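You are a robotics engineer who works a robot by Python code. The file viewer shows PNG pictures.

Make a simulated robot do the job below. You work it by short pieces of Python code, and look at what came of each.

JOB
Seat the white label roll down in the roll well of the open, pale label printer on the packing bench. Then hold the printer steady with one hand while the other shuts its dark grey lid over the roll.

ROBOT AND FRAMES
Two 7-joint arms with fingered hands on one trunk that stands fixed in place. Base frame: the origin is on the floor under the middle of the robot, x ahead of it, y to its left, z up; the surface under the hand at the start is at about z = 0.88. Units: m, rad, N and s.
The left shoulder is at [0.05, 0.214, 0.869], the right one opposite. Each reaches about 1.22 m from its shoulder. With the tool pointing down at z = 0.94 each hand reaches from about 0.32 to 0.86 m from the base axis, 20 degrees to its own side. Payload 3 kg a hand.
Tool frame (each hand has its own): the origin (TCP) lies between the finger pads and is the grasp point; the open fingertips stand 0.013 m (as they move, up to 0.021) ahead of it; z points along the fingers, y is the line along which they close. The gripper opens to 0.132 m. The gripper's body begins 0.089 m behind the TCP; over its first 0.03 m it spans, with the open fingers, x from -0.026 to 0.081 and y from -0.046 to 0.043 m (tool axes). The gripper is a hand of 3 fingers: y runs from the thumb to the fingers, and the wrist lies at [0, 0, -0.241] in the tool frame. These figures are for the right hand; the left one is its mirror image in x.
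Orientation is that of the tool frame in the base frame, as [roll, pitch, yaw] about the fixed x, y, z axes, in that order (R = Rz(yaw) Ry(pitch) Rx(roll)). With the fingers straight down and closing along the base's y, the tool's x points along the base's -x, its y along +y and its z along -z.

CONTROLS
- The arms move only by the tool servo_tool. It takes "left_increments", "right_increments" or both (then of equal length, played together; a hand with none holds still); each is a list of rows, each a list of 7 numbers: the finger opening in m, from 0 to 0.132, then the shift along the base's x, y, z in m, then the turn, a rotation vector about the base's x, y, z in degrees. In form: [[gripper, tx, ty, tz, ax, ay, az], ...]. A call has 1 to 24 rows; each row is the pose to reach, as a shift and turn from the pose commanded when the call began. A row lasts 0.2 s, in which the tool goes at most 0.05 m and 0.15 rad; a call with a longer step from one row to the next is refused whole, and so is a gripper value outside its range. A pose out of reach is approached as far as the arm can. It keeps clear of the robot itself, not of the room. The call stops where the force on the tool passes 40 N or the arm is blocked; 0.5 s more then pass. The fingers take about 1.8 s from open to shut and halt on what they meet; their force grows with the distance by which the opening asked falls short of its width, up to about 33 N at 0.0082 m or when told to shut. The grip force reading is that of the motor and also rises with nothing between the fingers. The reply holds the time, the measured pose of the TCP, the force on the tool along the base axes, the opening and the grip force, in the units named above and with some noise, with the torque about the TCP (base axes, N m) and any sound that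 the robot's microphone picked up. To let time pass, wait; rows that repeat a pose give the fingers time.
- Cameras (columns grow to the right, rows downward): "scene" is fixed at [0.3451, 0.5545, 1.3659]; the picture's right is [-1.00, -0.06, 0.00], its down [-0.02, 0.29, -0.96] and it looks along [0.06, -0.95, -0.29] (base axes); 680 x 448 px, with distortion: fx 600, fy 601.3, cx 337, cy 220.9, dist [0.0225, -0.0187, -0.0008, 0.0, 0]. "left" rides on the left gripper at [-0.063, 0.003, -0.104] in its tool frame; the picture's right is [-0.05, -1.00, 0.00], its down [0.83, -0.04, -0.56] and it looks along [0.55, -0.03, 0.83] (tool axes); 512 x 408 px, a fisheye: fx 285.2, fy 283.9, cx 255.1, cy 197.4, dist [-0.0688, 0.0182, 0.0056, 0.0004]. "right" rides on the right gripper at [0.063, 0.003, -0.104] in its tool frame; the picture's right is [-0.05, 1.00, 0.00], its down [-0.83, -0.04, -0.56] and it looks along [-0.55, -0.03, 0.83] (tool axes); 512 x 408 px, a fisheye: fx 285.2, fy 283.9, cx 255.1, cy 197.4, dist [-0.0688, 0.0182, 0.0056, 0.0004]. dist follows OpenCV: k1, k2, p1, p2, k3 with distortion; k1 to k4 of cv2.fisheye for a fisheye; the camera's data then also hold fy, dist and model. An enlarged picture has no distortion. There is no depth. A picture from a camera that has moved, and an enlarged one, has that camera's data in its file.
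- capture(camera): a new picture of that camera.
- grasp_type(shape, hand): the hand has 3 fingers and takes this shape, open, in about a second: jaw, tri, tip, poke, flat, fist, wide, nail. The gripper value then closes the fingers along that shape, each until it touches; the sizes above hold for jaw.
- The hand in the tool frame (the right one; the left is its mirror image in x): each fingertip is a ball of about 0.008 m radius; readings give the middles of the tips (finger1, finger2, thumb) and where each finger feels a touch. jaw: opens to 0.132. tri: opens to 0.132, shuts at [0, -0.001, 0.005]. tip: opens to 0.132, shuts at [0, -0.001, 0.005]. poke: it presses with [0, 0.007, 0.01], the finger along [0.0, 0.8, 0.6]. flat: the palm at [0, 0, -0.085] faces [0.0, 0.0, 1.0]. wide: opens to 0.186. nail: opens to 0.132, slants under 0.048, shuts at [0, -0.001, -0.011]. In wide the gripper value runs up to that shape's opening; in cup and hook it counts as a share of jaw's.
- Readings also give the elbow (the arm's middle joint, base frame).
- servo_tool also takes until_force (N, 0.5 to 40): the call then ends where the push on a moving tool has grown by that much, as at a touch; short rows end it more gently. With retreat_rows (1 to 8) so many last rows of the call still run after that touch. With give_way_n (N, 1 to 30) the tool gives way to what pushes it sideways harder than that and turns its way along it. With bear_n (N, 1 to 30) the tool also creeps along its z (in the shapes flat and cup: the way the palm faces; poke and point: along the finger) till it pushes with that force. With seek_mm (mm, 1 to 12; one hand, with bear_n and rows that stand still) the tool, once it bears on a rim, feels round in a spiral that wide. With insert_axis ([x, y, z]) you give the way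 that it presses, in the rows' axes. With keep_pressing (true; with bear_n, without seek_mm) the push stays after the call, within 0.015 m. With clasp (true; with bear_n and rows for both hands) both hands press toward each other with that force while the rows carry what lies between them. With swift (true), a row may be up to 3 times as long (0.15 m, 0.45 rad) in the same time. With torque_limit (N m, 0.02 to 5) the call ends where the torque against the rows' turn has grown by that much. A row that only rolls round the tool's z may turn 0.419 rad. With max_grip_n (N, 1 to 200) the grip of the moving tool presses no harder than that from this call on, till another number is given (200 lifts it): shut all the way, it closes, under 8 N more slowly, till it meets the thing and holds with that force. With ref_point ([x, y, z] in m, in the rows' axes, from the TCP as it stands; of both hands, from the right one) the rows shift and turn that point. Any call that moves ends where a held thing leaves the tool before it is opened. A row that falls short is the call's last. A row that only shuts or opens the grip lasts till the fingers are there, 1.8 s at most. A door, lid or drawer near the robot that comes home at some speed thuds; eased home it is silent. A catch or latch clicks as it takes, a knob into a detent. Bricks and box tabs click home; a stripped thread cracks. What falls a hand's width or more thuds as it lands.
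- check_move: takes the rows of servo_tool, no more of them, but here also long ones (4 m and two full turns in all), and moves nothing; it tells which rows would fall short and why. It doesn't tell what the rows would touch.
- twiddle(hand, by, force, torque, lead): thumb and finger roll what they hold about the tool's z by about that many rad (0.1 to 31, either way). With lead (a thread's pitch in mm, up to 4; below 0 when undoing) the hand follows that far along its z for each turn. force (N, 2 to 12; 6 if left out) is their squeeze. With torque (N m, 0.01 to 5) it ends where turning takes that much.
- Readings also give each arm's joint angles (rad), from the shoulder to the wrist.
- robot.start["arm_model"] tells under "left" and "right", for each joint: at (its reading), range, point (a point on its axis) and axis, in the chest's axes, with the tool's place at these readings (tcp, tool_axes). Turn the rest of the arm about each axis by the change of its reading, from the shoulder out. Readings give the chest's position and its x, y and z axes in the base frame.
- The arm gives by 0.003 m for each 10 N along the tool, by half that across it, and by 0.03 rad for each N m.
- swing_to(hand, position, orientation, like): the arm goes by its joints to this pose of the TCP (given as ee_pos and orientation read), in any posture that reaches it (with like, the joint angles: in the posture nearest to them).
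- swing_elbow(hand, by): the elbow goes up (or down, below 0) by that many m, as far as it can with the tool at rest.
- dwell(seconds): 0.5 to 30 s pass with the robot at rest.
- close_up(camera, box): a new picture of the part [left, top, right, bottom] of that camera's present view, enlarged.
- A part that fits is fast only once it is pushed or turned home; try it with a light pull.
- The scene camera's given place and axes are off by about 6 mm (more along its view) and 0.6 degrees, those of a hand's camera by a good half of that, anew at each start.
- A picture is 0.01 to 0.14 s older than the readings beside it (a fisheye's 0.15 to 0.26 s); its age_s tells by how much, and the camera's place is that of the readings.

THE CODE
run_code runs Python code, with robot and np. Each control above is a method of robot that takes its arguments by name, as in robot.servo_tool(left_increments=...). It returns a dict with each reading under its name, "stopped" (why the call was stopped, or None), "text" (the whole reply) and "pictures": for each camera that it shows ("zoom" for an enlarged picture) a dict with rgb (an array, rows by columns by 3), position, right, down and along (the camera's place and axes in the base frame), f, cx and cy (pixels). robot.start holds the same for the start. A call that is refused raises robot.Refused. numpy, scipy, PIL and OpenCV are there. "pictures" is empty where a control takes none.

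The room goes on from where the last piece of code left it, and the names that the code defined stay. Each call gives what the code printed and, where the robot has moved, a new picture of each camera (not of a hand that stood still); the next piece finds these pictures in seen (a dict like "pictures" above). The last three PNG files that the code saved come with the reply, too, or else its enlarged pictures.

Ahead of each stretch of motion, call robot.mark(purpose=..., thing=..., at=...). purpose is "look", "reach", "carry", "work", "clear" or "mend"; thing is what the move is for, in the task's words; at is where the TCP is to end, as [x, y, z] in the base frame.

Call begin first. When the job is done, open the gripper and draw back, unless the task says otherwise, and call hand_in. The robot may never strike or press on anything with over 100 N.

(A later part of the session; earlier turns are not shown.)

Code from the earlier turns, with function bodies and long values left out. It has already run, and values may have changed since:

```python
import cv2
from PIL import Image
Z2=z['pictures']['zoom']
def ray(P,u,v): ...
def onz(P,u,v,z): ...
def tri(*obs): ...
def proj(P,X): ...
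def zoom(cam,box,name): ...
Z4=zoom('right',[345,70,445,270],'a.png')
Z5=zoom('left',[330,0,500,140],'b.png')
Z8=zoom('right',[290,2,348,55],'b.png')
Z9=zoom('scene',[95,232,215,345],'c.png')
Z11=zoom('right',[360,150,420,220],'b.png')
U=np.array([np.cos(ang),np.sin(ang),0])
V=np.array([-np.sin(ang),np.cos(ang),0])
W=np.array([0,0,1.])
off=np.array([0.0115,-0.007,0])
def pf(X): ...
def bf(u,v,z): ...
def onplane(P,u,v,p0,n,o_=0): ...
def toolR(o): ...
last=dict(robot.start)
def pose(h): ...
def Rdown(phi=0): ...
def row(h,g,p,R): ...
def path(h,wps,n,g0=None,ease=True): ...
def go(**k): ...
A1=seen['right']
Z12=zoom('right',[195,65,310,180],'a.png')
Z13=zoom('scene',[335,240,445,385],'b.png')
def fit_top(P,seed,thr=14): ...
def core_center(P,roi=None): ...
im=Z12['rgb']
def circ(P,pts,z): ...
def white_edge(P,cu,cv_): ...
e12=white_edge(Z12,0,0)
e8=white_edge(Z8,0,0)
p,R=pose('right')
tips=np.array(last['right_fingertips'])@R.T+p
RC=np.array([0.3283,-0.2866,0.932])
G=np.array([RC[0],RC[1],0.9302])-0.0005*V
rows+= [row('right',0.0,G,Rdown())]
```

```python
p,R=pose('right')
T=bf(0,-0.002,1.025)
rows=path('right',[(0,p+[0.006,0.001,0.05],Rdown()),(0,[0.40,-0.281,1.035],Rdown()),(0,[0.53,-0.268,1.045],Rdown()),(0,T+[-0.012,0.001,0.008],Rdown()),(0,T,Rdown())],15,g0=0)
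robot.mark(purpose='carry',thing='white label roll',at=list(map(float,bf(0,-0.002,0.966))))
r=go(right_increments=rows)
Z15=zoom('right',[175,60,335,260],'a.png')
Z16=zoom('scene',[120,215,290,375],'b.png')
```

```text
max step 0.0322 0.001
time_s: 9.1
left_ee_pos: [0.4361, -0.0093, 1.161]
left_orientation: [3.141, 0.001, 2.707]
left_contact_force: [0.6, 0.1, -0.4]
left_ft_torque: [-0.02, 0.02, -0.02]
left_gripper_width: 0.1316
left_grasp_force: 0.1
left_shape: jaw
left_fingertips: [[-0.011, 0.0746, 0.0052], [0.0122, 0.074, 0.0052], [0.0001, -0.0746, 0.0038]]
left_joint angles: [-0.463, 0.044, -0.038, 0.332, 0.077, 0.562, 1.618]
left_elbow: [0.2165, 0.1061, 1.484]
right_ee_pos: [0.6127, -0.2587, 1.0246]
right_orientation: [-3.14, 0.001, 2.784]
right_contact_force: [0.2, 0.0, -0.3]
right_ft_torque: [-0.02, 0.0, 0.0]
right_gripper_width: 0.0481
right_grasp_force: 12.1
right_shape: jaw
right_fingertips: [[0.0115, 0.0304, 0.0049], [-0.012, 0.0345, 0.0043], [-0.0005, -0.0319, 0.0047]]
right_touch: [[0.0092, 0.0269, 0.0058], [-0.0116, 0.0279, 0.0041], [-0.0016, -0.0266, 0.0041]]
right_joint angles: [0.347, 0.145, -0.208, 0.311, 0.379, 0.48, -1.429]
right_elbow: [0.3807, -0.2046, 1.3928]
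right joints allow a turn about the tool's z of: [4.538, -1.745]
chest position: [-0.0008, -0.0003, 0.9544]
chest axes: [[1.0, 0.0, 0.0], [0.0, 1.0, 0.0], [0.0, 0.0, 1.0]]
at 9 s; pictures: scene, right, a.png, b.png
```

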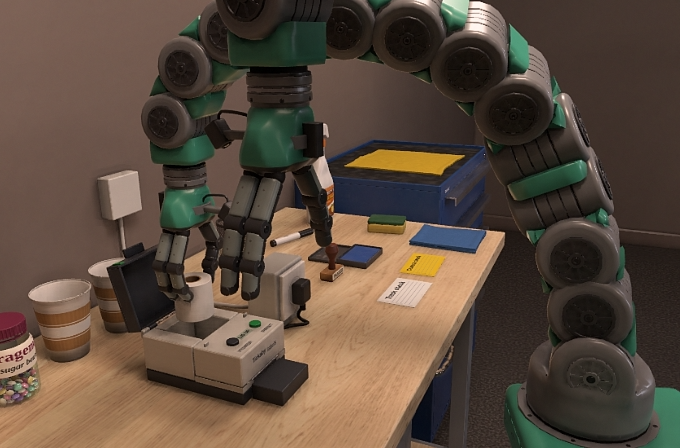

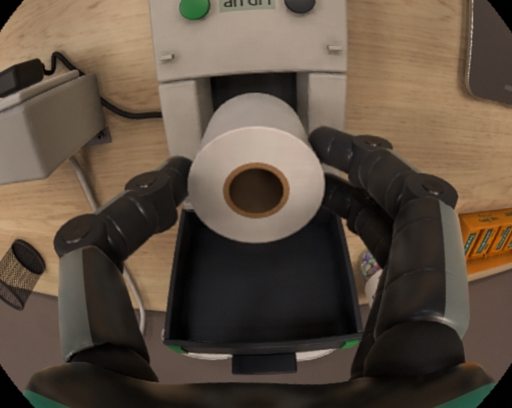

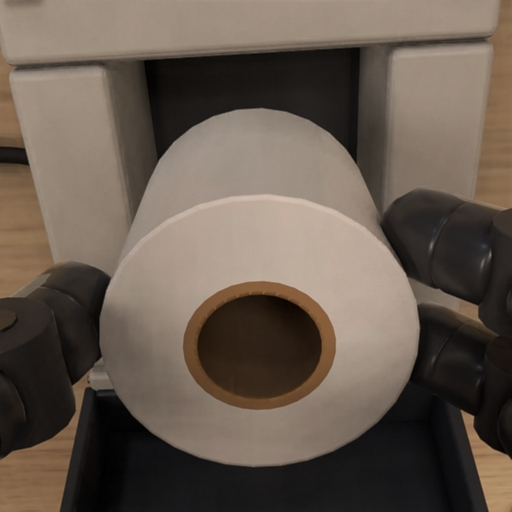

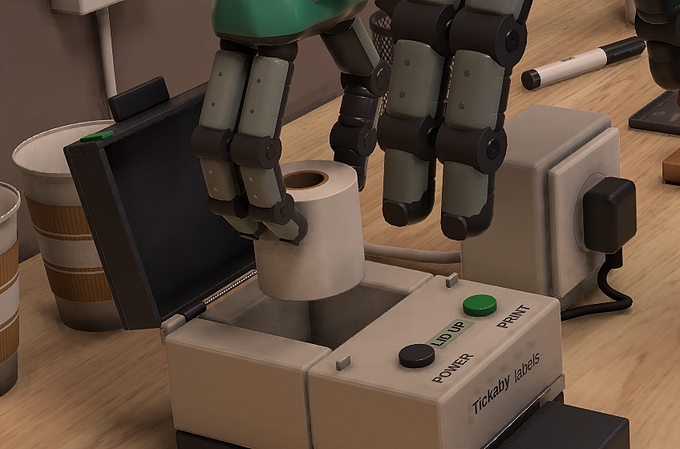

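```python
A2=seen['right']
p,R=pose('right');print('tcp',pf(p))
for z in (0.949,0.951,0.953):
    print(z,[pf(onz(Z15,u,v,z))[:2] for u,v in ((105,63),(390,43),(11,68),(492,39),(250,53))])
for z in (0.895,0.898,0.901): print('floor',z,[pf(onz(Z15,u,v,z))[:2] for u,v in ((145,62),(360,48))])
pts=[(100,330),(260,195),(419,335),(260,465),(150,232),(370,232),(150,428),(375,425)]
for z in (1.025,1.027,1.029):
    c,d=circ(Z15,pts,z);print(z,pf([*c,z]),d)
print('bottom front',pf(onz(Z15,260,108,1.027-0.055)))
print('tri',[(pf(a),b) for a,b in (tri((Z15,105,63),(Z5,262,87)),tri((Z15,390,43),(Z5,147,94)),tri((Z15,105,63),(Z11,182,152)),tri((Z15,11,68),(Z11,78,162)))])
Z17=zoom('right',[155,290,375,385],'a.png')
Z18=zoom('scene',[150,260,235,345],'b.png')
```

```text
tcp [-0.0007 -0.0012  1.0246]
0.949 [array([-0.0357, -0.0365]), array([-0.0363,  0.0358]), array([-0.0358, -0.0608]), array([-0.0358,  0.0613]), array([-0.0359,  0.0006])]
0.951 [array([-0.036 , -0.0361]), array([-0.0366,  0.0355]), array([-0.0361, -0.0601]), array([-0.036 ,  0.0606]), array([-0.0362,  0.0006])]
0.953 [array([-0.0363, -0.0356]), array([-0.0368,  0.0351]), array([-0.0364, -0.0594]), array([-0.0363,  0.06  ]), array([-0.0365,  0.0006])]
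floor 0.895 [array([-0.0272, -0.0353]), array([-0.0274,  0.0357])]
floor 0.898 [array([-0.0276, -0.0348]), array([-0.0279,  0.0353])]
floor 0.901 [array([-0.0281, -0.0343]), array([-0.0283,  0.0349])]
1.025 [0.0042 0.0007 1.025 ] 0.0601
1.027 [0.0029 0.0007 1.027 ] 0.059
1.029 [0.0017 0.0008 1.029 ] 0.0578
bottom front [-0.0276  0.0026  0.972 ]
tri [(array([-0.0366, -0.0348,  0.9562]), [0.0002, 0.0002]), (array([-0.0363,  0.0354,  0.9537]), [0.0008, 0.0008]), (array([-0.0365, -0.035 ,  0.9567]), [0.0004, 0.0004]), (array([-0.0363, -0.0589,  0.9552]), [0.0005, 0.0005])]
at 9 s; pictures: a.png, b.png
```

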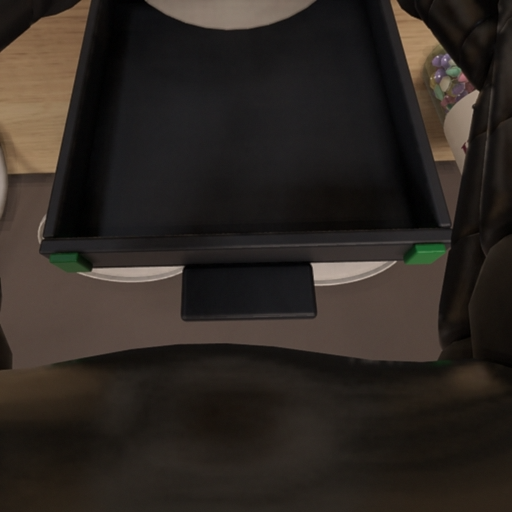

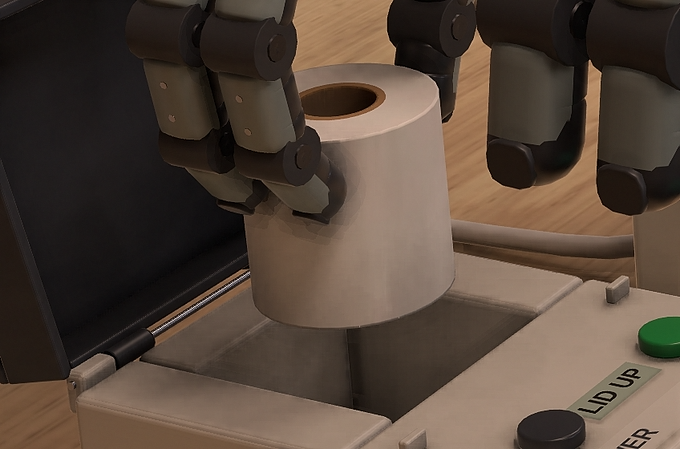

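```python
T=bf(-0.001,-0.002,0.961)
rows=path('right',[(0,T,Rdown())],12,g0=0)
r=go(right_increments=rows,until_force=3)
print(pf(pose('right')[0]))
Z19=zoom('scene',[150,275,245,360],'a.png')
```

```text
max step 0.0064 0.0
time_s: 12.3
left_ee_pos: [0.4361, -0.0093, 1.161]
left_orientation: [3.141, 0.001, 2.707]
left_contact_force: [-0.5, 0.5, 0.1]
left_ft_torque: [-0.02, 0.02, 0.0]
left_gripper_width: 0.1316
left_grasp_force: 0.0
left_shape: jaw
left_fingertips: [[-0.011, 0.0746, 0.0052], [0.0122, 0.074, 0.0052], [0.0001, -0.0746, 0.0038]]
left_joint angles: [-0.463, 0.044, -0.038, 0.332, 0.077, 0.562, 1.618]
left_elbow: [0.2182, 0.1062, 1.4832]
right_ee_pos: [0.6121, -0.2592, 0.9721]
right_orientation: [-3.141, 0.004, 2.784]
right_contact_force: [0.6, -0.3, 0.6]
right_ft_torque: [-0.01, 0.04, 0.01]
right_gripper_width: 0.0481
right_grasp_force: 11.6
right_shape: jaw
right_fingertips: [[0.0115, 0.0304, 0.0049], [-0.012, 0.0345, 0.0043], [-0.0005, -0.0319, 0.0047]]
right_touch: [[0.0092, 0.0264, 0.0051], [-0.0097, 0.0278, 0.0048], [-0.002, -0.0279, 0.0044]]
right_joint angles: [0.311, 0.154, -0.206, 0.347, 0.382, 0.424, -1.449]
right_elbow: [0.3942, -0.2049, 1.376]
right joints allow a turn about the tool's z of: [4.538, -1.745]
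chest position: [-0.0008, -0.0003, 0.9544]
chest axes: [[1.0, 0.0, 0.0], [0.0, 1.0, 0.0], [0.0, 0.0, 1.0]]
stopped in row 11 (right hand): the force on the tool changed by as much as was asked; the commanded pose now lies on the row's line, as far along as the tool got
[-0.0011 -0.0019  0.9721]
at 12 s; pictures: scene, right, a.png
```

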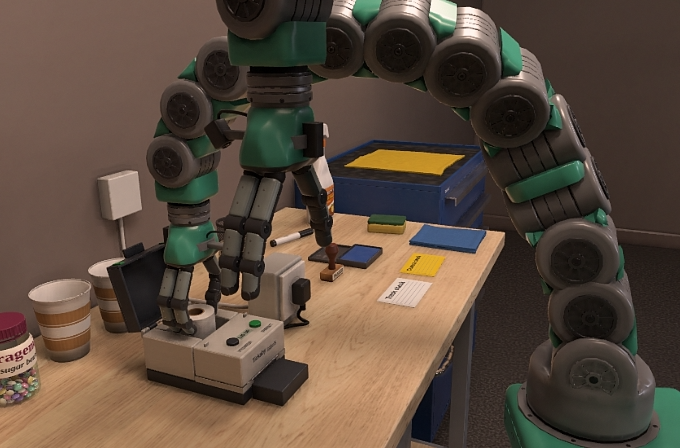

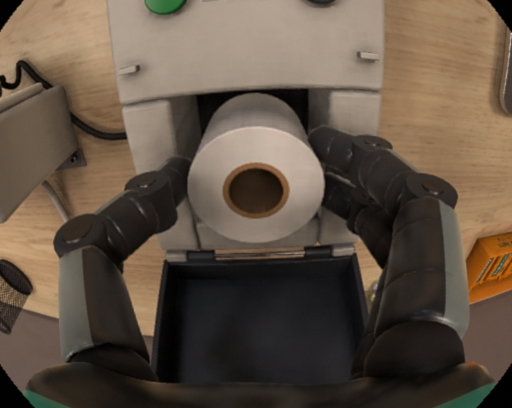

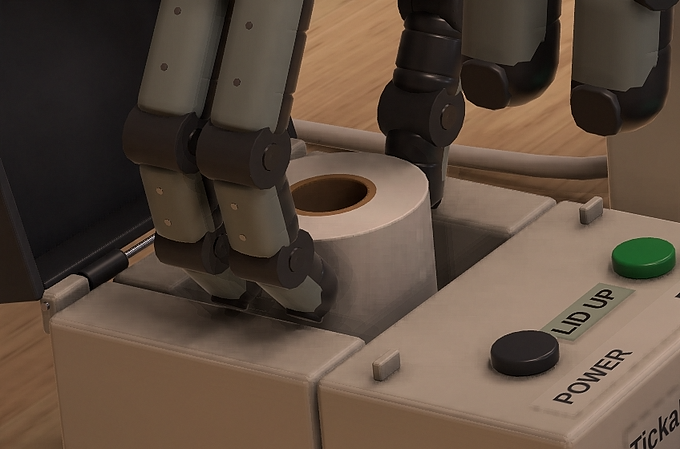

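```python
p,R=pose('right')
robot.mark(purpose='clear',thing='white label roll',at=list(map(float,p+[0,0,0.05])))
rows=[[0.052,0,0,0,0,0,0],[0.056,0,0,0.0005,0,0,0],[0.06,0,0,0.001,0,0,0],[0.066,0,0,0.002,0,0,0],[0.07,0,0,0.008,0,0,0],[0.07,0,0,0.022,0,0,0],[0.07,0,0,0.04,0,0,0],[0.07,0,0,0.05,0,0,0]]
r=go(right_increments=rows)
Z20=zoom('scene',[150,275,245,360],'a.png')
Z21=zoom('right',[175,40,335,230],'b.png')
```

```text
time_s: 14.9
left_ee_pos: [0.4361, -0.0093, 1.1609]
left_orientation: [3.141, 0.001, 2.707]
left_contact_force: [0.0, -0.1, -0.1]
left_ft_torque: [0.0, 0.0, -0.05]
left_gripper_width: 0.1316
left_grasp_force: 0.1
left_shape: jaw
left_fingertips: [[-0.011, 0.0746, 0.0052], [0.0122, 0.074, 0.0052], [0.0001, -0.0746, 0.0038]]
left_joint angles: [-0.463, 0.044, -0.038, 0.332, 0.077, 0.562, 1.618]
left_elbow: [0.2182, 0.1062, 1.4832]
right_ee_pos: [0.6153, -0.2599, 1.0214]
right_orientation: [3.14, 0.006, 2.784]
right_contact_force: [0.0, 0.0, 0.5]
right_ft_torque: [0.01, -0.03, 0.02]
right_gripper_width: 0.0687
right_grasp_force: 0.1
right_shape: jaw
right_fingertips: [[0.012, 0.0437, 0.0044], [-0.0114, 0.042, 0.0047], [-0.0001, -0.0436, 0.004]]
right_joint angles: [0.33, 0.145, -0.195, 0.314, 0.358, 0.473, -1.426]
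right_elbow: [0.3819, -0.2092, 1.396]
right joints allow a turn about the tool's z of: [4.538, -1.745]
chest position: [-0.0008, -0.0003, 0.9544]
chest axes: [[1.0, 0.0, 0.0], [0.0, 1.0, 0.0], [0.0, 0.0, 1.0]]
at 15 s; pictures: scene, right, a.png, b.png
```

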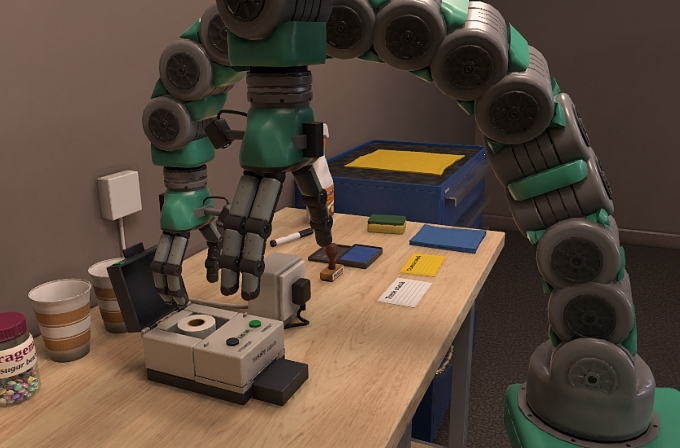

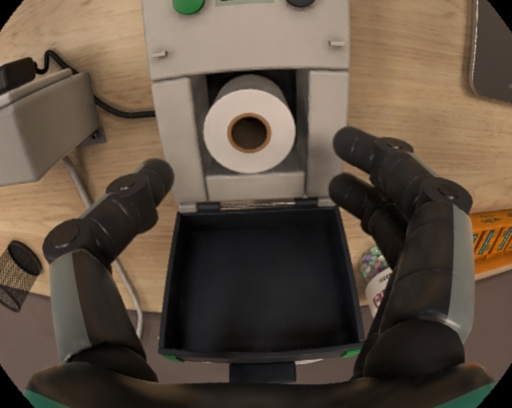

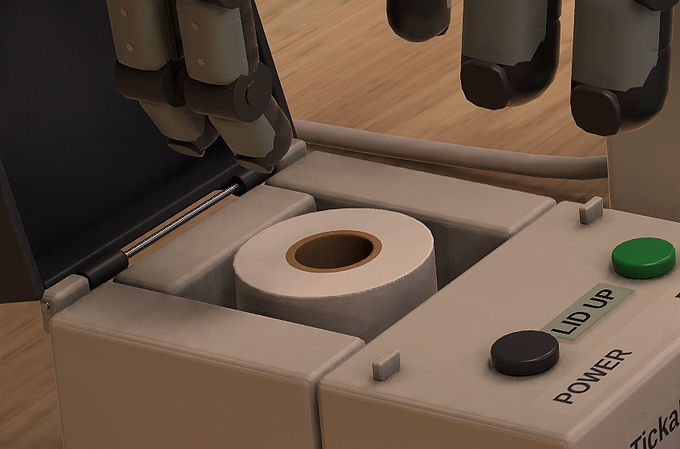

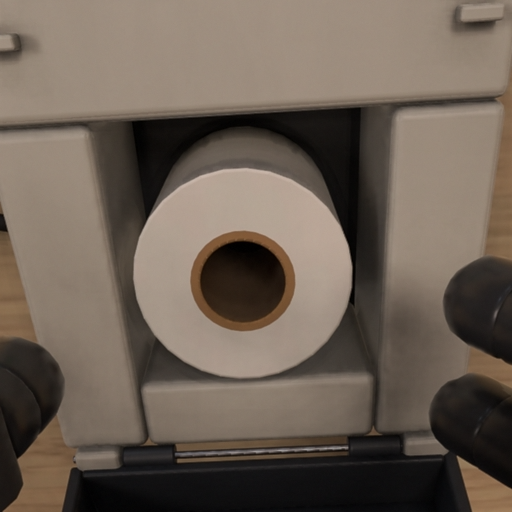

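```python
A3=seen['right']
for z in (0.953,0.956,0.959):
    print(z,[pf(onz(Z21,u,v,z))[:2] for u,v in ((88,124),(394,105),(500,101),(64,445),(146,383),(373,377))],'pin',pf(onz(Z21,262,451,z+0.005)))
    c,d=circ(Z21,[(134,272),(243,168),(352,272),(243,378),(166,198),(320,198)],z);print('  roll',pf([*c,z]),d)
# lid corners: inner top edge
print('lid in L',(lambda t:(pf(t[0]),t[1]))(tri((Z17,450,228),(dict(Z9,position=Z9['position']+off+[0,0,0.004]),198,140))))
print('lid in R',(lambda t:(pf(t[0]),t[1]))(tri((Z17,42,238),(dict(Z9,position=Z9['position']+off+[0,0,0.004]),403,40))))
print('tab L',(lambda t:(pf(t[0]),t[1]))(tri((Z17,316,316),(dict(Z9,position=Z9['position']+off+[0,0,0.004]),222,70))))
print(pf(onplane(Z17,450,228,bf(0,0.06,0),V)),pf(onplane(Z17,42,238,bf(0,-0.06,0),V)))
def Rlid(phi=0):
    p=np.radians(phi); z=U*np.sin(p)-W*np.cos(p); y=U*np.cos(p)+W*np.sin(p); return np.c_[np.cross(y,z),y,z]
for phi in (40,43,46):
  for rp in (0,10):
    Rl=Rdown(phi);pl=bf(-0.10,0,0.938)
    Ls=[row('left',0.13,bf(-0.14,0.08,1.06),Rl),row('left',0.13,bf(-0.125,0,1.0),Rl),row('left',0.13,pl,Rl),row('left',0.13,pl,Rl),row('left',0.13,pl,Rl),row('left',0.13,pl,Rl)]
    Rs=[row('right',0,bf(0.04,0,1.095),Rlid(rp)),row('right',0,bf(0.145,0,1.095),Rlid(rp)),row('right',0,bf(0.145,0,1.04),Rlid(rp)),row('right',0,bf(0.06,0,1.05),Rlid(rp/2)),row('right',0,bf(0.01,0,1.04),Rlid(0)),row('right',0,bf(-0.025,0,0.99),Rlid(0))]
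    r=robot.check_move(left_increments=Ls,right_increments=Rs);print(phi,rp,r['text'].split('\n')[:2])
```

```text
0.953 [array([-0.0367, -0.0396]), array([-0.0368,  0.0341]), array([-0.0363,  0.0593]), array([ 0.0569, -0.0661]), array([ 0.0355, -0.0362]), array([0.0372, 0.0325])] pin [ 0.0592 -0.0022  0.958 ]
  roll [ 0.0054 -0.0046  0.953 ] 0.0601
0.956 [array([-0.0372, -0.0388]), array([-0.0373,  0.0336]), array([-0.0368,  0.0583]), array([ 0.0548, -0.0649]), array([ 0.0338, -0.0356]), array([0.0355, 0.0319])] pin [ 0.057  -0.0021  0.961 ]
  roll [ 0.0042 -0.0045  0.956 ] 0.0591
0.959 [array([-0.0376, -0.0381]), array([-0.0377,  0.033 ]), array([-0.0372,  0.0573]), array([ 0.0528, -0.0637]), array([ 0.0321, -0.0349]), array([0.0338, 0.0314])] pin [ 0.0549 -0.002   0.964 ]
  roll [ 0.003  -0.0044  0.959 ] 0.058
lid in L (array([0.0836, 0.0576, 1.0557]), [0.0006, 0.0006])
lid in R (array([ 0.085 , -0.0589,  1.0555]), [0.0002, 0.0002])
tab L (array([0.1058, 0.0195, 1.0672]), [0.0014, 0.0014])
[0.0903 0.06   1.053 ] [ 0.0875 -0.06    1.054 ]
40 0 ['right hand would fall short: row 2 (row 2: joint 6 at its end (1 is at the shoulder); short by 0.015 m and 0.0 rad; another posture of the arm reaches the last pose)', 'left fingertips at the last pose, as now bent (base frame): [[0.557, -0.157, 0.942], [0.54, -0.151, 0.927], [0.497, -0.294, 0.935]]']
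40 10 ['every row is in reach', 'left fingertips at the last pose, as now bent (base frame): [[0.557, -0.157, 0.942], [0.54, -0.151, 0.927], [0.497, -0.294, 0.935]]']
43 0 ['right hand would fall short: row 2 (row 2: joint 6 at its end (1 is at the shoulder); short by 0.015 m and 0.0 rad; another posture of the arm reaches the last pose)', 'left fingertips at the last pose, as now bent (base frame): [[0.557, -0.157, 0.943], [0.541, -0.151, 0.926], [0.497, -0.294, 0.935]]']
43 10 ['every row is in reach', 'left fingertips at the last pose, as now bent (base frame): [[0.557, -0.157, 0.943], [0.541, -0.151, 0.926], [0.497, -0.294, 0.935]]']
46 0 ['right hand would fall short: row 2 (row 2: joint 6 at its end (1 is at the shoulder); short by 0.015 m and 0.0 rad; another posture of the arm reaches the last pose)', 'left fingertips at the last pose, as now bent (base frame): [[0.557, -0.157, 0.943], [0.541, -0.152, 0.926], [0.497, -0.294, 0.935]]']
46 10 ['every row is in reach', 'left fingertips at the last pose, as now bent (base frame): [[0.557, -0.157, 0.943], [0.541, -0.152, 0.926], [0.497, -0.294, 0.935]]']
at 15 s; pictures: scene
```

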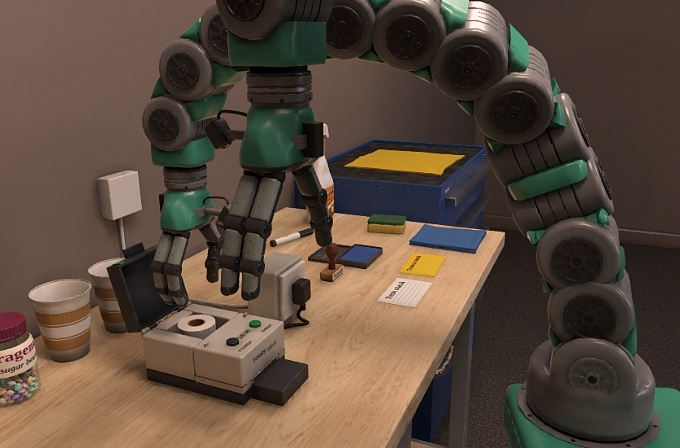

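```python
cam=dict(position=np.array([0.063,0.003,-0.104]),right=np.array([-0.05,1,0.0])/np.hypot(.05,1),f=285.2,fy=283.9,cx=255.1,cy=197.4,dist=A3['dist'],model='fisheye')
p,R=pose('right')
cam['right']=R.T@A3['right'];cam['down']=R.T@A3['down'];cam['along']=R.T@A3['along'];cam['position']=R.T@(A3['position']-p)
X=np.array([1.,0,0])
for n,pts in dict(w048=[(145,181),(77,231)],w069=[(120,186),(65,236)],w084=[(107,187),(60,238)],w132=[(78,188),(66,233)]).items():
    print(n,[onplane(cam,u,v,X*0.011,X)[1:] for u,v in pts])
# right finger outline against the lid is checked in the next pictures
for n,pts in dict(w132_inner=[(116,180),(110,210),(110,245),(122,290),(143,350)]).items():
    print(n,[onplane(cam,u,v,X*0.0,X)[1:] for u,v in pts])
```

```text
w048 [array([-0.0434, -0.0124]), array([-0.0605, -0.0441])]
w069 [array([-0.0543, -0.0151]), array([-0.0648, -0.0469])]
w084 [array([-0.061 , -0.0151]), array([-0.0667, -0.0481])]
w132 [array([-0.0785, -0.0141]), array([-0.0654, -0.0453])]
w132_inner [array([-0.0722,  0.0107]), array([-0.0629, -0.0164]), array([-0.0528, -0.0388]), array([-0.0399, -0.059 ]), array([-0.0277, -0.0785])]
at 15 s; pictures: none, as the robot has not moved
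```

```python
PH=46
Rl=Rdown(PH)
HOLD=bf(-0.102,-0.001,0.942)
PRE=bf(-0.132,-0.001,0.985)
n=14
Ls=path('left',[(0.16,bf(-0.165,0.04,1.05),Rdown(34)),(0.16,PRE,Rl)],n,g0=0.16)
Rs=path('right',[(0.045,bf(0.015,-0.002,1.07),Rdown(2)),(0.02,bf(0.06,-0.002,1.096),Rdown(6)),(0.004,bf(0.125,-0.002,1.097),Rdown(9)),(0.004,bf(0.148,-0.002,1.078),Rdown(8)),(0.004,bf(0.150,-0.002,1.04),Rdown(4))],n,g0=0.069)
Lc=[[0.13]+a[1:] for a in Ls]
c=robot.check_move(left_increments=Lc,right_increments=Rs);print(c['text'])
if 'every row is in reach' in c['text']:
    robot.mark(purpose='reach',thing='label printer (left hand) and its lid (right hand)',at=list(map(float,HOLD)))
    r=robot.grasp_type(shape='wide',hand='left');last.update({a:b for a,b in r.items() if a!='pictures'})
    print(r['left_gripper_width'],r['left_fingertips'])
    r=go(left_increments=Ls,right_increments=Rs)
    print(pf(pose('left')[0]),pf(pose('right')[0]))
    Z22=zoom('scene',[70,190,350,410],'a.png')
```

```text
max step 0.0242 0.073
max step 0.0219 0.034
every row is in reach
left fingertips at the last pose, as now bent (base frame): [[0.527, -0.147, 0.99], [0.511, -0.141, 0.973], [0.467, -0.284, 0.982]]
right fingertips at the last pose, as now bent (base frame): [[0.755, -0.267, 1.034], [0.778, -0.276, 1.036], [0.737, -0.352, 1.036]]
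0.185 [[-0.012, 0.1021, -0.0109], [0.0118, 0.1017, -0.0112], [-0.0003, -0.1005, -0.0152]]
time_s: 19.3
left_ee_pos: [0.4907, -0.2131, 0.9858]
left_orientation: [-3.139, 0.802, 2.793]
left_contact_force: [0.7, -0.8, 0.4]
left_ft_torque: [-0.02, 0.03, -0.02]
left_gripper_width: 0.1606
left_grasp_force: 0.0
left_shape: wide
left_fingertips: [[-0.0122, 0.0883, -0.0041], [0.0121, 0.0881, -0.0039], [0.0004, -0.089, -0.0053]]
left_joint angles: [-0.859, 0.075, -0.325, 0.541, 0.461, 0.037, 2.002]
left_elbow: [0.1203, -0.0641, 1.3399]
right_ee_pos: [0.7516, -0.3114, 1.0406]
right_orientation: [-3.14, 0.067, 2.791]
right_contact_force: [0.4, -0.3, 0.0]
right_ft_torque: [0.02, 0.03, 0.01]
right_gripper_width: 0.0045
right_grasp_force: 0.1
right_shape: jaw
right_fingertips: [[0.0119, 0.0099, 0.005], [-0.012, 0.0096, 0.0049], [0.0, -0.0109, 0.0049]]
right_joint angles: [0.421, 0.291, -0.175, 0.101, 0.209, 0.588, -1.312]
right_elbow: [0.4842, -0.2811, 1.3279]
left joints allow a turn about the tool's z of: [6.283, -1.047]
right joints allow a turn about the tool's z of: [4.014, -1.745]
chest position: [-0.0008, -0.0003, 0.9544]
chest axes: [[1.0, 0.0, 0.0], [0.0, 1.0, 0.0], [0.0, 0.0, 1.0]]
[-0.131  -0.0008  0.9858] [ 0.1478 -0.0025  1.0406]
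at 19 s; pictures: scene, right, left, a.png
```

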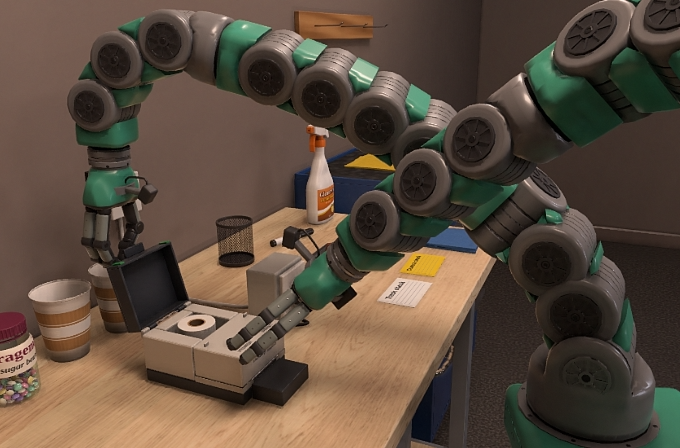

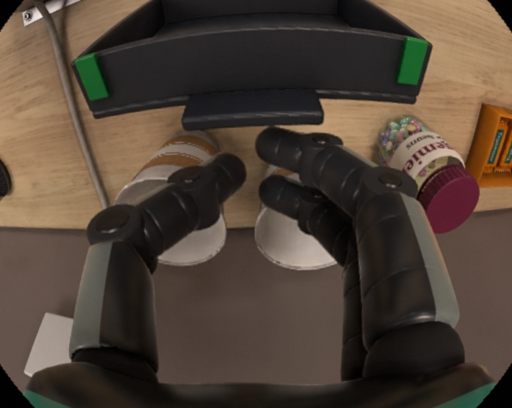

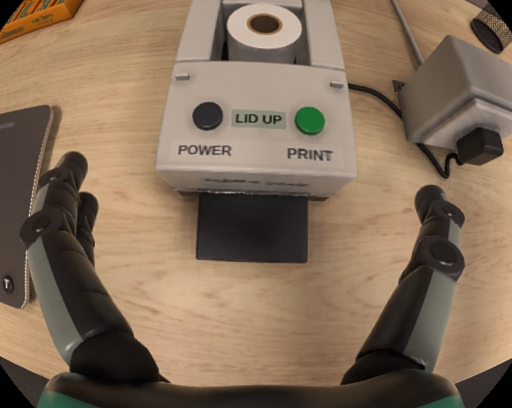

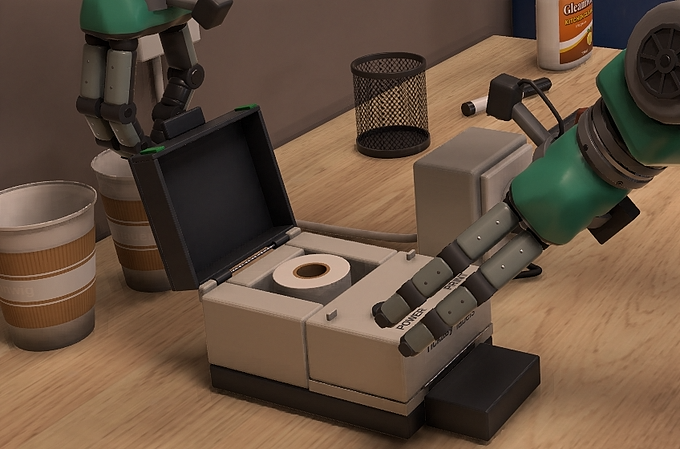

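```python
L1=seen['left'];R1=seen['right']
for z in (0.953,0.956,0.959):
    print(z,[pf(onz(L1,u,v,z))[:2] for u,v in ((156,167),(357,175),(176,61),(346,70))])
print('black/green',pf(onz(L1,208,114,0.961)),pf(onz(L1,310,120,0.961)))
print('tab',[(pf(a),b) for a,b in (tri((R1,182,122),(Z17,183,319)),tri((R1,324,117),(Z17,316,316)))])
print([pf(onz(R1,u,v,1.066)) for u,v in ((182,126),(324,121),(255,120))])
print('lid edge',[pf(onz(R1,u,v,1.049)) for u,v in ((95,117),(415,102))],[pf(onz(R1,u,v,1.055)) for u,v in ((73,62),(432,42))])
```

```text
0.953 [array([-0.1143,  0.0563]), array([-0.1131, -0.0597]), array([-0.0362,  0.057 ]), array([-0.0352, -0.0605])]
0.956 [array([-0.1152,  0.0553]), array([-0.1141, -0.0584]), array([-0.0388,  0.056 ]), array([-0.0377, -0.0592])]
0.959 [array([-0.1162,  0.0542]), array([-0.115 , -0.0571]), array([-0.0413,  0.0549]), array([-0.0403, -0.0579])]
black/green [-0.0842  0.0279  0.961 ] [-0.0844 -0.0299  0.961 ]
tab [(array([ 0.1053, -0.0194,  1.069 ]), [0.0005, 0.0005]), (array([0.106 , 0.019 , 1.0685]), [0.0004, 0.0004])]
[array([ 0.1078, -0.0211,  1.066 ]), array([0.1082, 0.0193, 1.066 ]), array([ 0.1076, -0.0002,  1.066 ])]
lid edge [array([ 0.106, -0.061,  1.049]), array([0.1057, 0.0594, 1.049 ])] [array([ 0.0817, -0.061 ,  1.055 ]), array([0.0808, 0.0597, 1.055 ])]
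at 19 s; pictures: none, as the robot has not moved
```

```python
HOLD=bf(-0.100,-0.0015,0.942)
rows=path('left',[(0.15,HOLD,Rl)],6,g0=0.16)
rows+=[row('left',0.09,HOLD,Rl)]
robot.mark(purpose='reach',thing='label printer',at=list(map(float,HOLD)))
r=go(left_increments=rows,max_grip_n=15)
print(pf(pose('left')[0]))
Z23=zoom('scene',[120,250,330,410],'a.png')
```

```text
max step 0.0108 0.001
time_s: 22.3
left_ee_pos: [0.5185, -0.2241, 0.9416]
left_orientation: [3.138, 0.801, 2.78]
left_contact_force: [-1.1, -2.0, 0.4]
left_ft_torque: [0.11, -0.04, 0.09]
left_gripper_width: 0.1179
left_grasp_force: 15.3
left_shape: wide
left_fingertips: [[-0.0121, 0.065, 0.0053], [0.0119, 0.0659, 0.0045], [-0.0001, -0.0663, 0.0052]]
left_touch: [[-0.0119, 0.0615, 0.0055], [0.0103, 0.0604, 0.0046], [-0.0006, -0.0591, -0.0197]]
left_joint angles: [-0.815, 0.117, -0.321, 0.532, 0.469, 0.003, 1.991]
left_elbow: [0.1585, -0.0906, 1.3127]
right_ee_pos: [0.7515, -0.3117, 1.0405]
right_orientation: [-3.14, 0.067, 2.791]
right_contact_force: [-0.3, 0.2, 1.0]
right_ft_torque: [0.03, 0.04, 0.01]
right_gripper_width: 0.0045
right_grasp_force: 0.0
right_shape: jaw
right_fingertips: [[0.0119, 0.0099, 0.005], [-0.012, 0.0096, 0.0049], [0.0, -0.0109, 0.0049]]
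right_joint angles: [0.421, 0.291, -0.175, 0.101, 0.209, 0.588, -1.312]
right_elbow: [0.4842, -0.2811, 1.3279]
left joints allow a turn about the tool's z of: [6.283, -3.316]
chest position: [-0.0008, -0.0003, 0.9544]
chest axes: [[1.0, -0.0002, 0.0], [0.0002, 1.0, 0.0], [0.0, 0.0, 1.0]]
[-0.1011 -0.0015  0.9416]
at 22 s; pictures: scene, left, a.png
```

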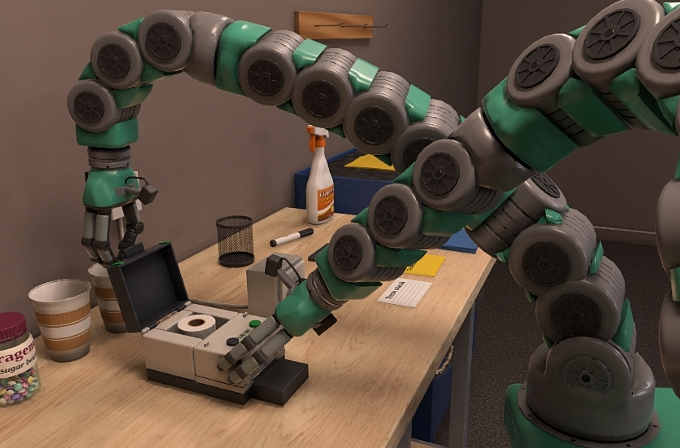

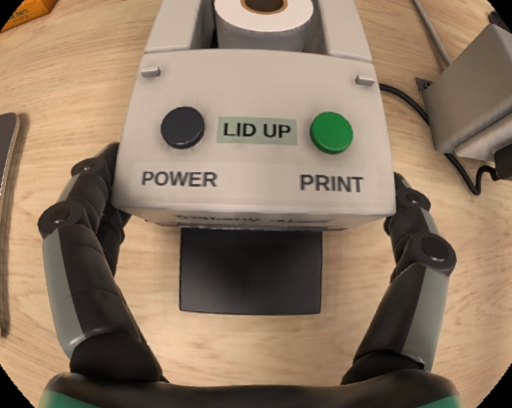

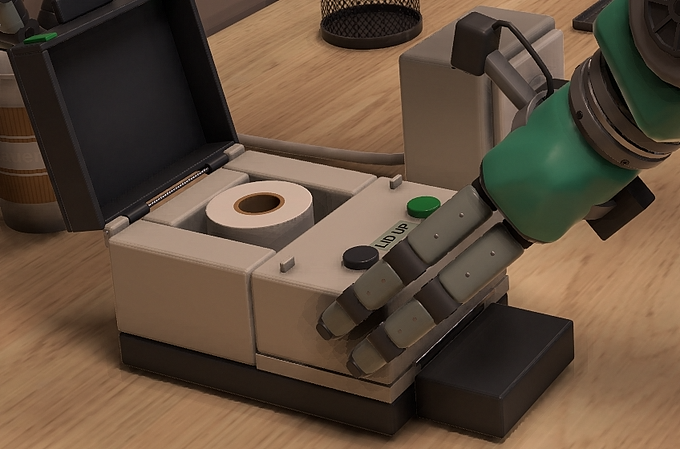

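```python
H=np.array([0.055,0.960])
def arc(th,r=0.083,t=0.032):
    a=np.radians(th);b=H+r*np.array([-np.cos(a),np.sin(a)])+t*np.array([np.sin(a),np.cos(a)])
    return bf(b[0]+0.012,-0.002,b[1]+0.005)
wps=[(0.004,arc(105)+[0,0,0.002],Rdown(2))]+[(0.004,arc(th),Rdown(0)) for th in (90,75,60,45,30,18)]
rows=path('right',wps,18,g0=0.004)
c=robot.check_move(right_increments=rows+[row('right',0.004,arc(0)-[0,0,0.004],Rdown(0))]);print(c['text'])
if 'every row is in reach' in c['text']:
    robot.mark(purpose='work',thing='dark grey lid',at=list(map(float,arc(0))))
    r=go(right_increments=rows)
    print(pf(pose('right')[0]))
    Z24=zoom('scene',[110,200,330,410],'a.png')
```

```text
max step 0.0113 0.017
every row is in reach
right fingertips at the last pose, as now bent (base frame): [[0.59, -0.24, 0.988], [0.613, -0.248, 0.988], [0.594, -0.264, 0.989]]
time_s: 26.4
left_ee_pos: [0.5187, -0.2238, 0.9416]
left_orientation: [3.134, 0.8, 2.781]
left_contact_force: [-0.4, -0.1, 0.1]
left_ft_torque: [0.17, -0.08, 0.09]
left_gripper_width: 0.1173
left_grasp_force: 15.7
left_shape: wide
left_fingertips: [[-0.0121, 0.065, 0.0053], [0.0119, 0.0659, 0.0045], [0.0002, -0.0688, 0.0048]]
left_touch: [[-0.0122, 0.0604, 0.0046], [0.011, 0.0603, 0.0053], [-0.0003, -0.0595, -0.019]]
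left_joint angles: [-0.815, 0.117, -0.325, 0.532, 0.473, 0.005, 1.993]
left_elbow: [0.1589, -0.0906, 1.3104]
right_ee_pos: [0.6106, -0.2574, 1.0215]
right_orientation: [-3.141, 0.003, 2.784]
right_contact_force: [-1.5, -0.1, -0.5]
right_ft_torque: [-0.02, 0.02, 0.01]
right_gripper_width: 0.0045
right_grasp_force: 0.1
right_shape: jaw
right_fingertips: [[0.0119, 0.0099, 0.005], [-0.012, 0.0096, 0.0049], [0.0, -0.0109, 0.0049]]
right_joint angles: [0.34, 0.143, -0.206, 0.318, 0.377, 0.473, -1.431]
right_elbow: [0.3805, -0.2105, 1.3965]
right joints allow a turn about the tool's z of: [0.524, -1.745]
chest position: [-0.0008, -0.0003, 0.9544]
chest axes: [[1.0, 0.0, 0.0], [0.0, 1.0, 0.0], [0.0, 0.0, 1.0]]
[-0.0031 -0.0007  1.0215]
at 26 s; pictures: scene, right, a.png
```

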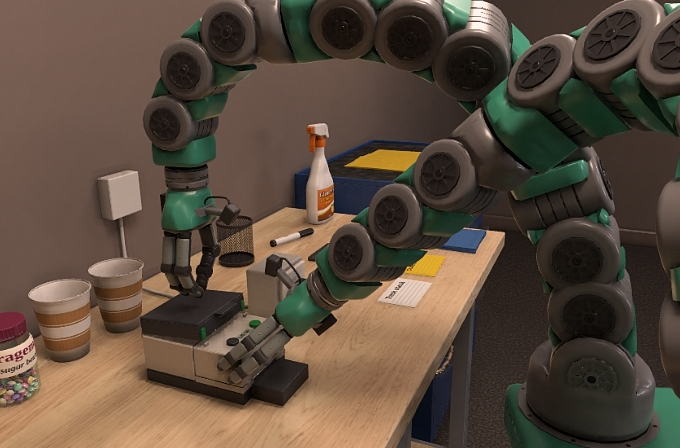

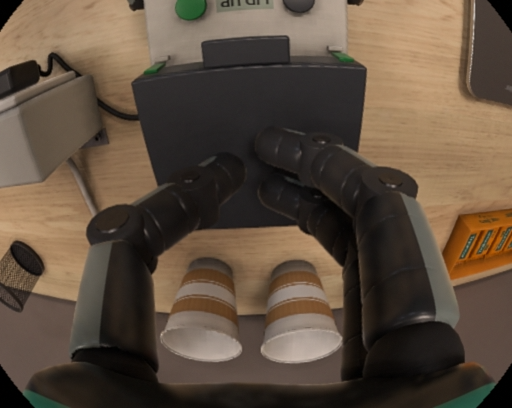

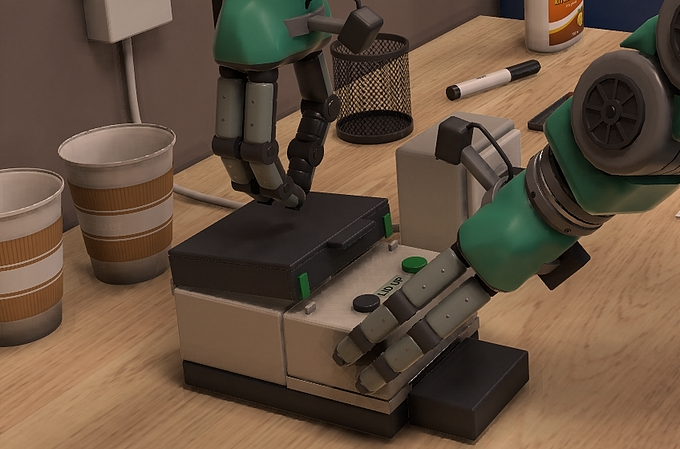

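```python
T=arc(0,r=0.085)
rows=path('right',[(0.004,T+[0,0,0.011]+0.002*U,Rdown(0)),(0.004,T-[0,0,0.009],Rdown(0))],10,g0=0.004,ease=False)
r=go(right_increments=rows,until_force=18)
print(pf(pose('right')[0]))
Z25=zoom('scene',[130,270,300,400],'a.png')
L2=robot.capture(camera='left')['pictures']['left'];Image.fromarray(L2['rgb']).save('b.png')
```

```text
max step 0.0044 0.001
time_s: 29.1
left_ee_pos: [0.5186, -0.2234, 0.9411]
left_orientation: [3.127, 0.801, 2.778]
left_contact_force: [0.2, 0.7, 0.5]
left_ft_torque: [0.09, -0.07, 0.05]
left_gripper_width: 0.1172
left_grasp_force: 15.3
left_shape: wide
left_fingertips: [[-0.0113, 0.0651, 0.0053], [0.0126, 0.0646, 0.0064], [0.0003, -0.0675, 0.0037]]
left_touch: [[-0.0121, 0.0595, 0.0043], [0.0112, 0.0601, 0.0065], [-0.0013, -0.0597, -0.0184]]
left_joint angles: [-0.813, 0.117, -0.33, 0.531, 0.476, 0.007, 1.998]
left_elbow: [0.1539, -0.0927, 1.3095]
right_ee_pos: [0.5976, -0.2538, 0.9985]
right_orientation: [-3.14, 0.001, 2.792]
right_contact_force: [-0.1, -0.8, 0.7]
right_ft_torque: [-0.01, -0.03, 0.0]
right_gripper_width: 0.0035
right_grasp_force: 8.6
right_shape: jaw
right_fingertips: [[0.0122, 0.0059, 0.0026], [-0.0114, 0.005, 0.003], [-0.0003, -0.0054, 0.001]]
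right_joint angles: [0.305, 0.134, -0.202, 0.349, 0.38, 0.443, -1.456]
right_elbow: [0.3764, -0.2017, 1.3908]
right joints allow a turn about the tool's z of: [0.0, -1.745]
chest position: [-0.0008, -0.0003, 0.9544]
chest axes: [[1.0, 0.0001, 0.0], [-0.0001, 1.0, 0.0], [0.0, 0.0, 1.0]]
heard: click
stopped in row 10 (right hand): the force on the tool changed by as much as was asked; the commanded pose now lies on the row's line, as far along as the tool got
[-0.0166 -0.0019  0.9985]
at 29 s; pictures: scene, right, a.png, b.png
```

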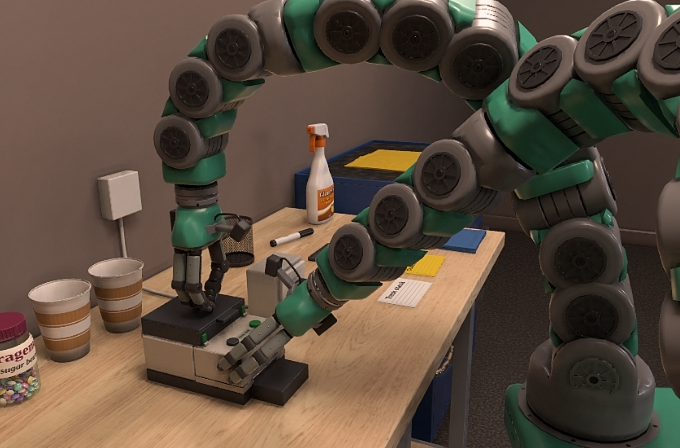

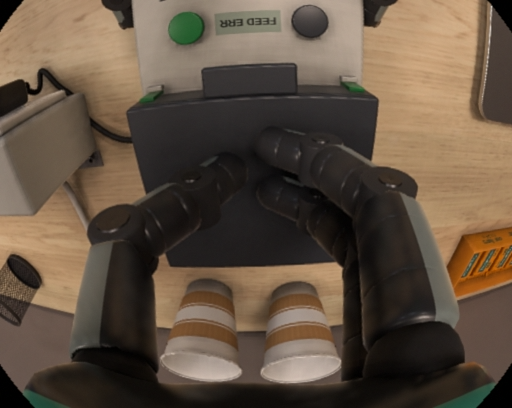

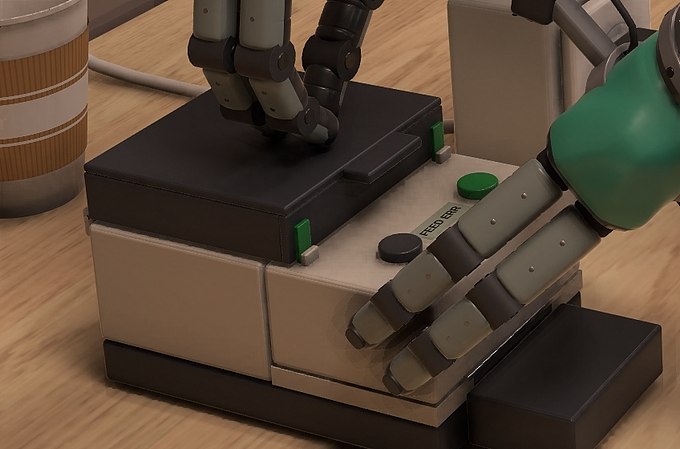

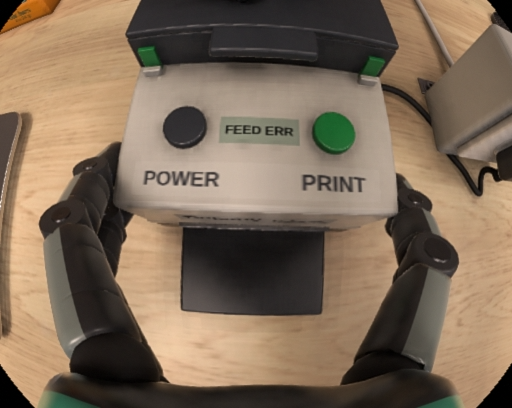

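```python
Za=zoom('left',[120,20,200,95],'a.png')
Zb=zoom('left',[330,25,410,100],'b.png')
Zc=zoom('scene',[180,290,260,360],'c.png')
```

```text
at 29 s; pictures: a.png, b.png, c.png
```

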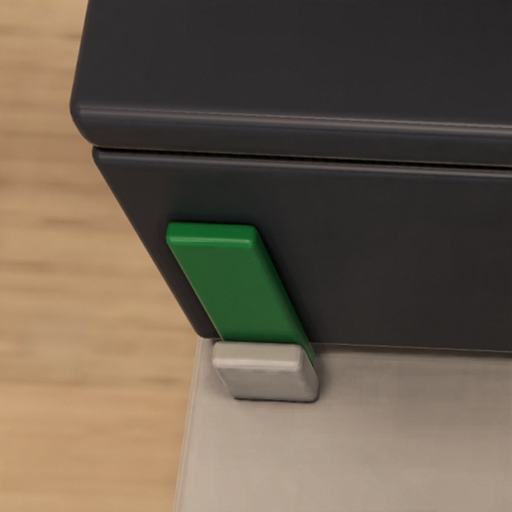

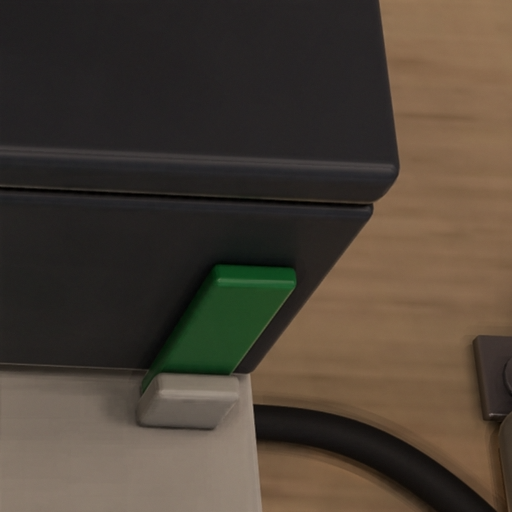

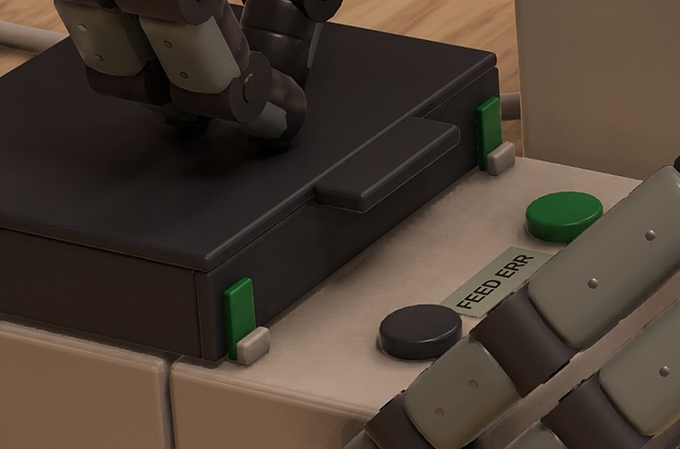

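```python
p,R=pose('right')
UP=p+[0,0,0.10]+0.02*U
robot.mark(purpose='clear',thing='dark grey lid',at=list(map(float,UP)))
rows=path('right',[(0.01,p+[0,0,0.03],Rdown(0)),(0.06,UP,Rdown(0))],7,g0=0.004)
r=go(right_increments=rows)
L3=robot.capture(camera='left')['pictures']['left'];Image.fromarray(L3['rgb']).save('b.png')
Zc=zoom('scene',[135,280,275,385],'c.png')
```

```text
max step 0.0179 0.003
time_s: 30.9
left_ee_pos: [0.5185, -0.2234, 0.9411]
left_orientation: [3.127, 0.802, 2.779]
left_contact_force: [-0.1, -0.5, 0.3]
left_ft_torque: [0.11, -0.03, 0.08]
left_gripper_width: 0.1171
left_grasp_force: 14.7
left_shape: wide
left_fingertips: [[-0.0113, 0.0651, 0.0053], [0.0126, 0.0646, 0.0064], [0.0003, -0.0675, 0.0037]]
left_touch: [[-0.0116, 0.06, 0.0049], [0.0112, 0.0599, 0.0057], [-0.0005, -0.0599, -0.0196]]
left_joint angles: [-0.813, 0.117, -0.33, 0.531, 0.476, 0.007, 1.998]
left_elbow: [0.1539, -0.0927, 1.3095]
right_ee_pos: [0.616, -0.2608, 1.0995]
right_orientation: [-3.141, 0.001, 2.78]
right_contact_force: [0.1, 0.2, 0.3]
right_ft_torque: [0.0, 0.0, 0.0]
right_gripper_width: 0.0573
right_grasp_force: 0.0
right_shape: jaw
right_fingertips: [[0.0114, 0.0369, 0.0051], [-0.0121, 0.0372, 0.0047], [0.0005, -0.0375, 0.0037]]
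right_joint angles: [0.365, 0.147, -0.178, 0.248, 0.325, 0.56, -1.381]
right_elbow: [0.3713, -0.2188, 1.423]
right joints allow a turn about the tool's z of: [4.363, -1.745]
chest position: [-0.0008, -0.0003, 0.9544]
chest axes: [[1.0, 0.0, 0.0], [0.0, 1.0, 0.0], [0.0, 0.0, 1.0]]
at 31 s; pictures: scene, right, b.png, c.png
```

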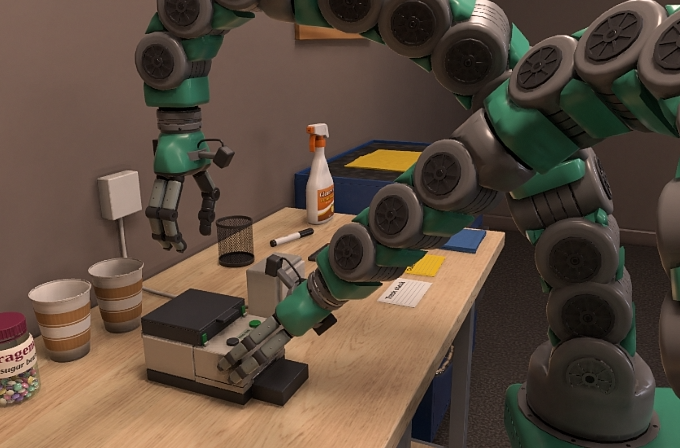

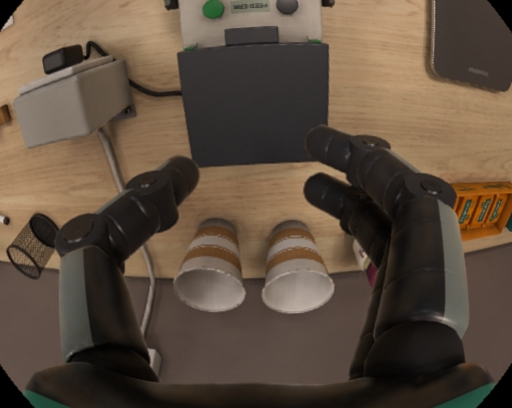

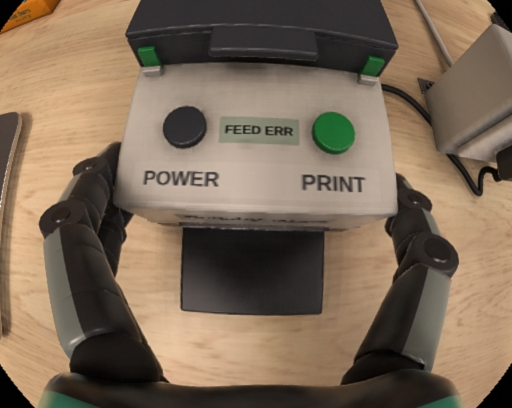

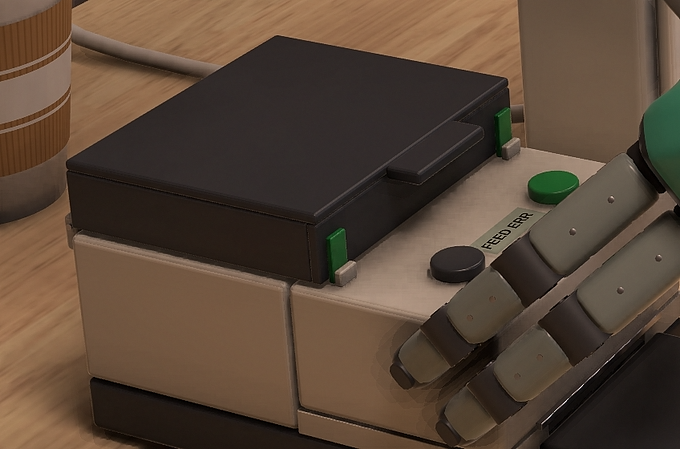

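```python
Za2=zoom('left',[120,20,200,95],'x.png');Zb2=zoom('left',[330,25,410,100],'x.png')
for A_,B_ in ((Za,Za2),(Zb,Zb2)):
    a=cv2.cvtColor(A_['rgb'],cv2.COLOR_RGB2GRAY).astype(np.float32);b=cv2.cvtColor(B_['rgb'],cv2.COLOR_RGB2GRAY).astype(np.float32)
    print('lid',cv2.phaseCorrelate(a[60:320].copy(),b[60:320].copy()),'keeper',cv2.phaseCorrelate(a[340:].copy(),b[340:].copy()))
Image.fromarray(np.hstack([Za2['rgb'],Zb2['rgb']])).save('a.png')
r=robot.dwell(seconds=5);print(r['text'][-200:])
Zd=zoom('left',[150,80,370,240],'b.png')
Ze=zoom('right',[0,0,512,300],'c.png')
```

```text
lid ((-0.6566357505285509, -0.13266543069724435), 0.9460301123835423) keeper ((-0.47639524314837445, -0.2833612855045402), 0.9294008381664753)
lid ((-1.112433922306991, -0.39769485038169705), 0.9872437459451181) keeper ((-0.9766104975945495, -0.346369440467555), 0.9359860483143064)
es: [0.365, 0.147, -0.178, 0.248, 0.325, 0.56, -1.382]
right_elbow: [0.3689, -0.2195, 1.4218]
chest position: [-0.0008, -0.0003, 0.9544]
chest axes: [[1.0, 0.0, 0.0], [0.0, 1.0, 0.0], [0.0, 0.0, 1.0]]
at 36 s; pictures: scene, a.png, b.png, c.png
```

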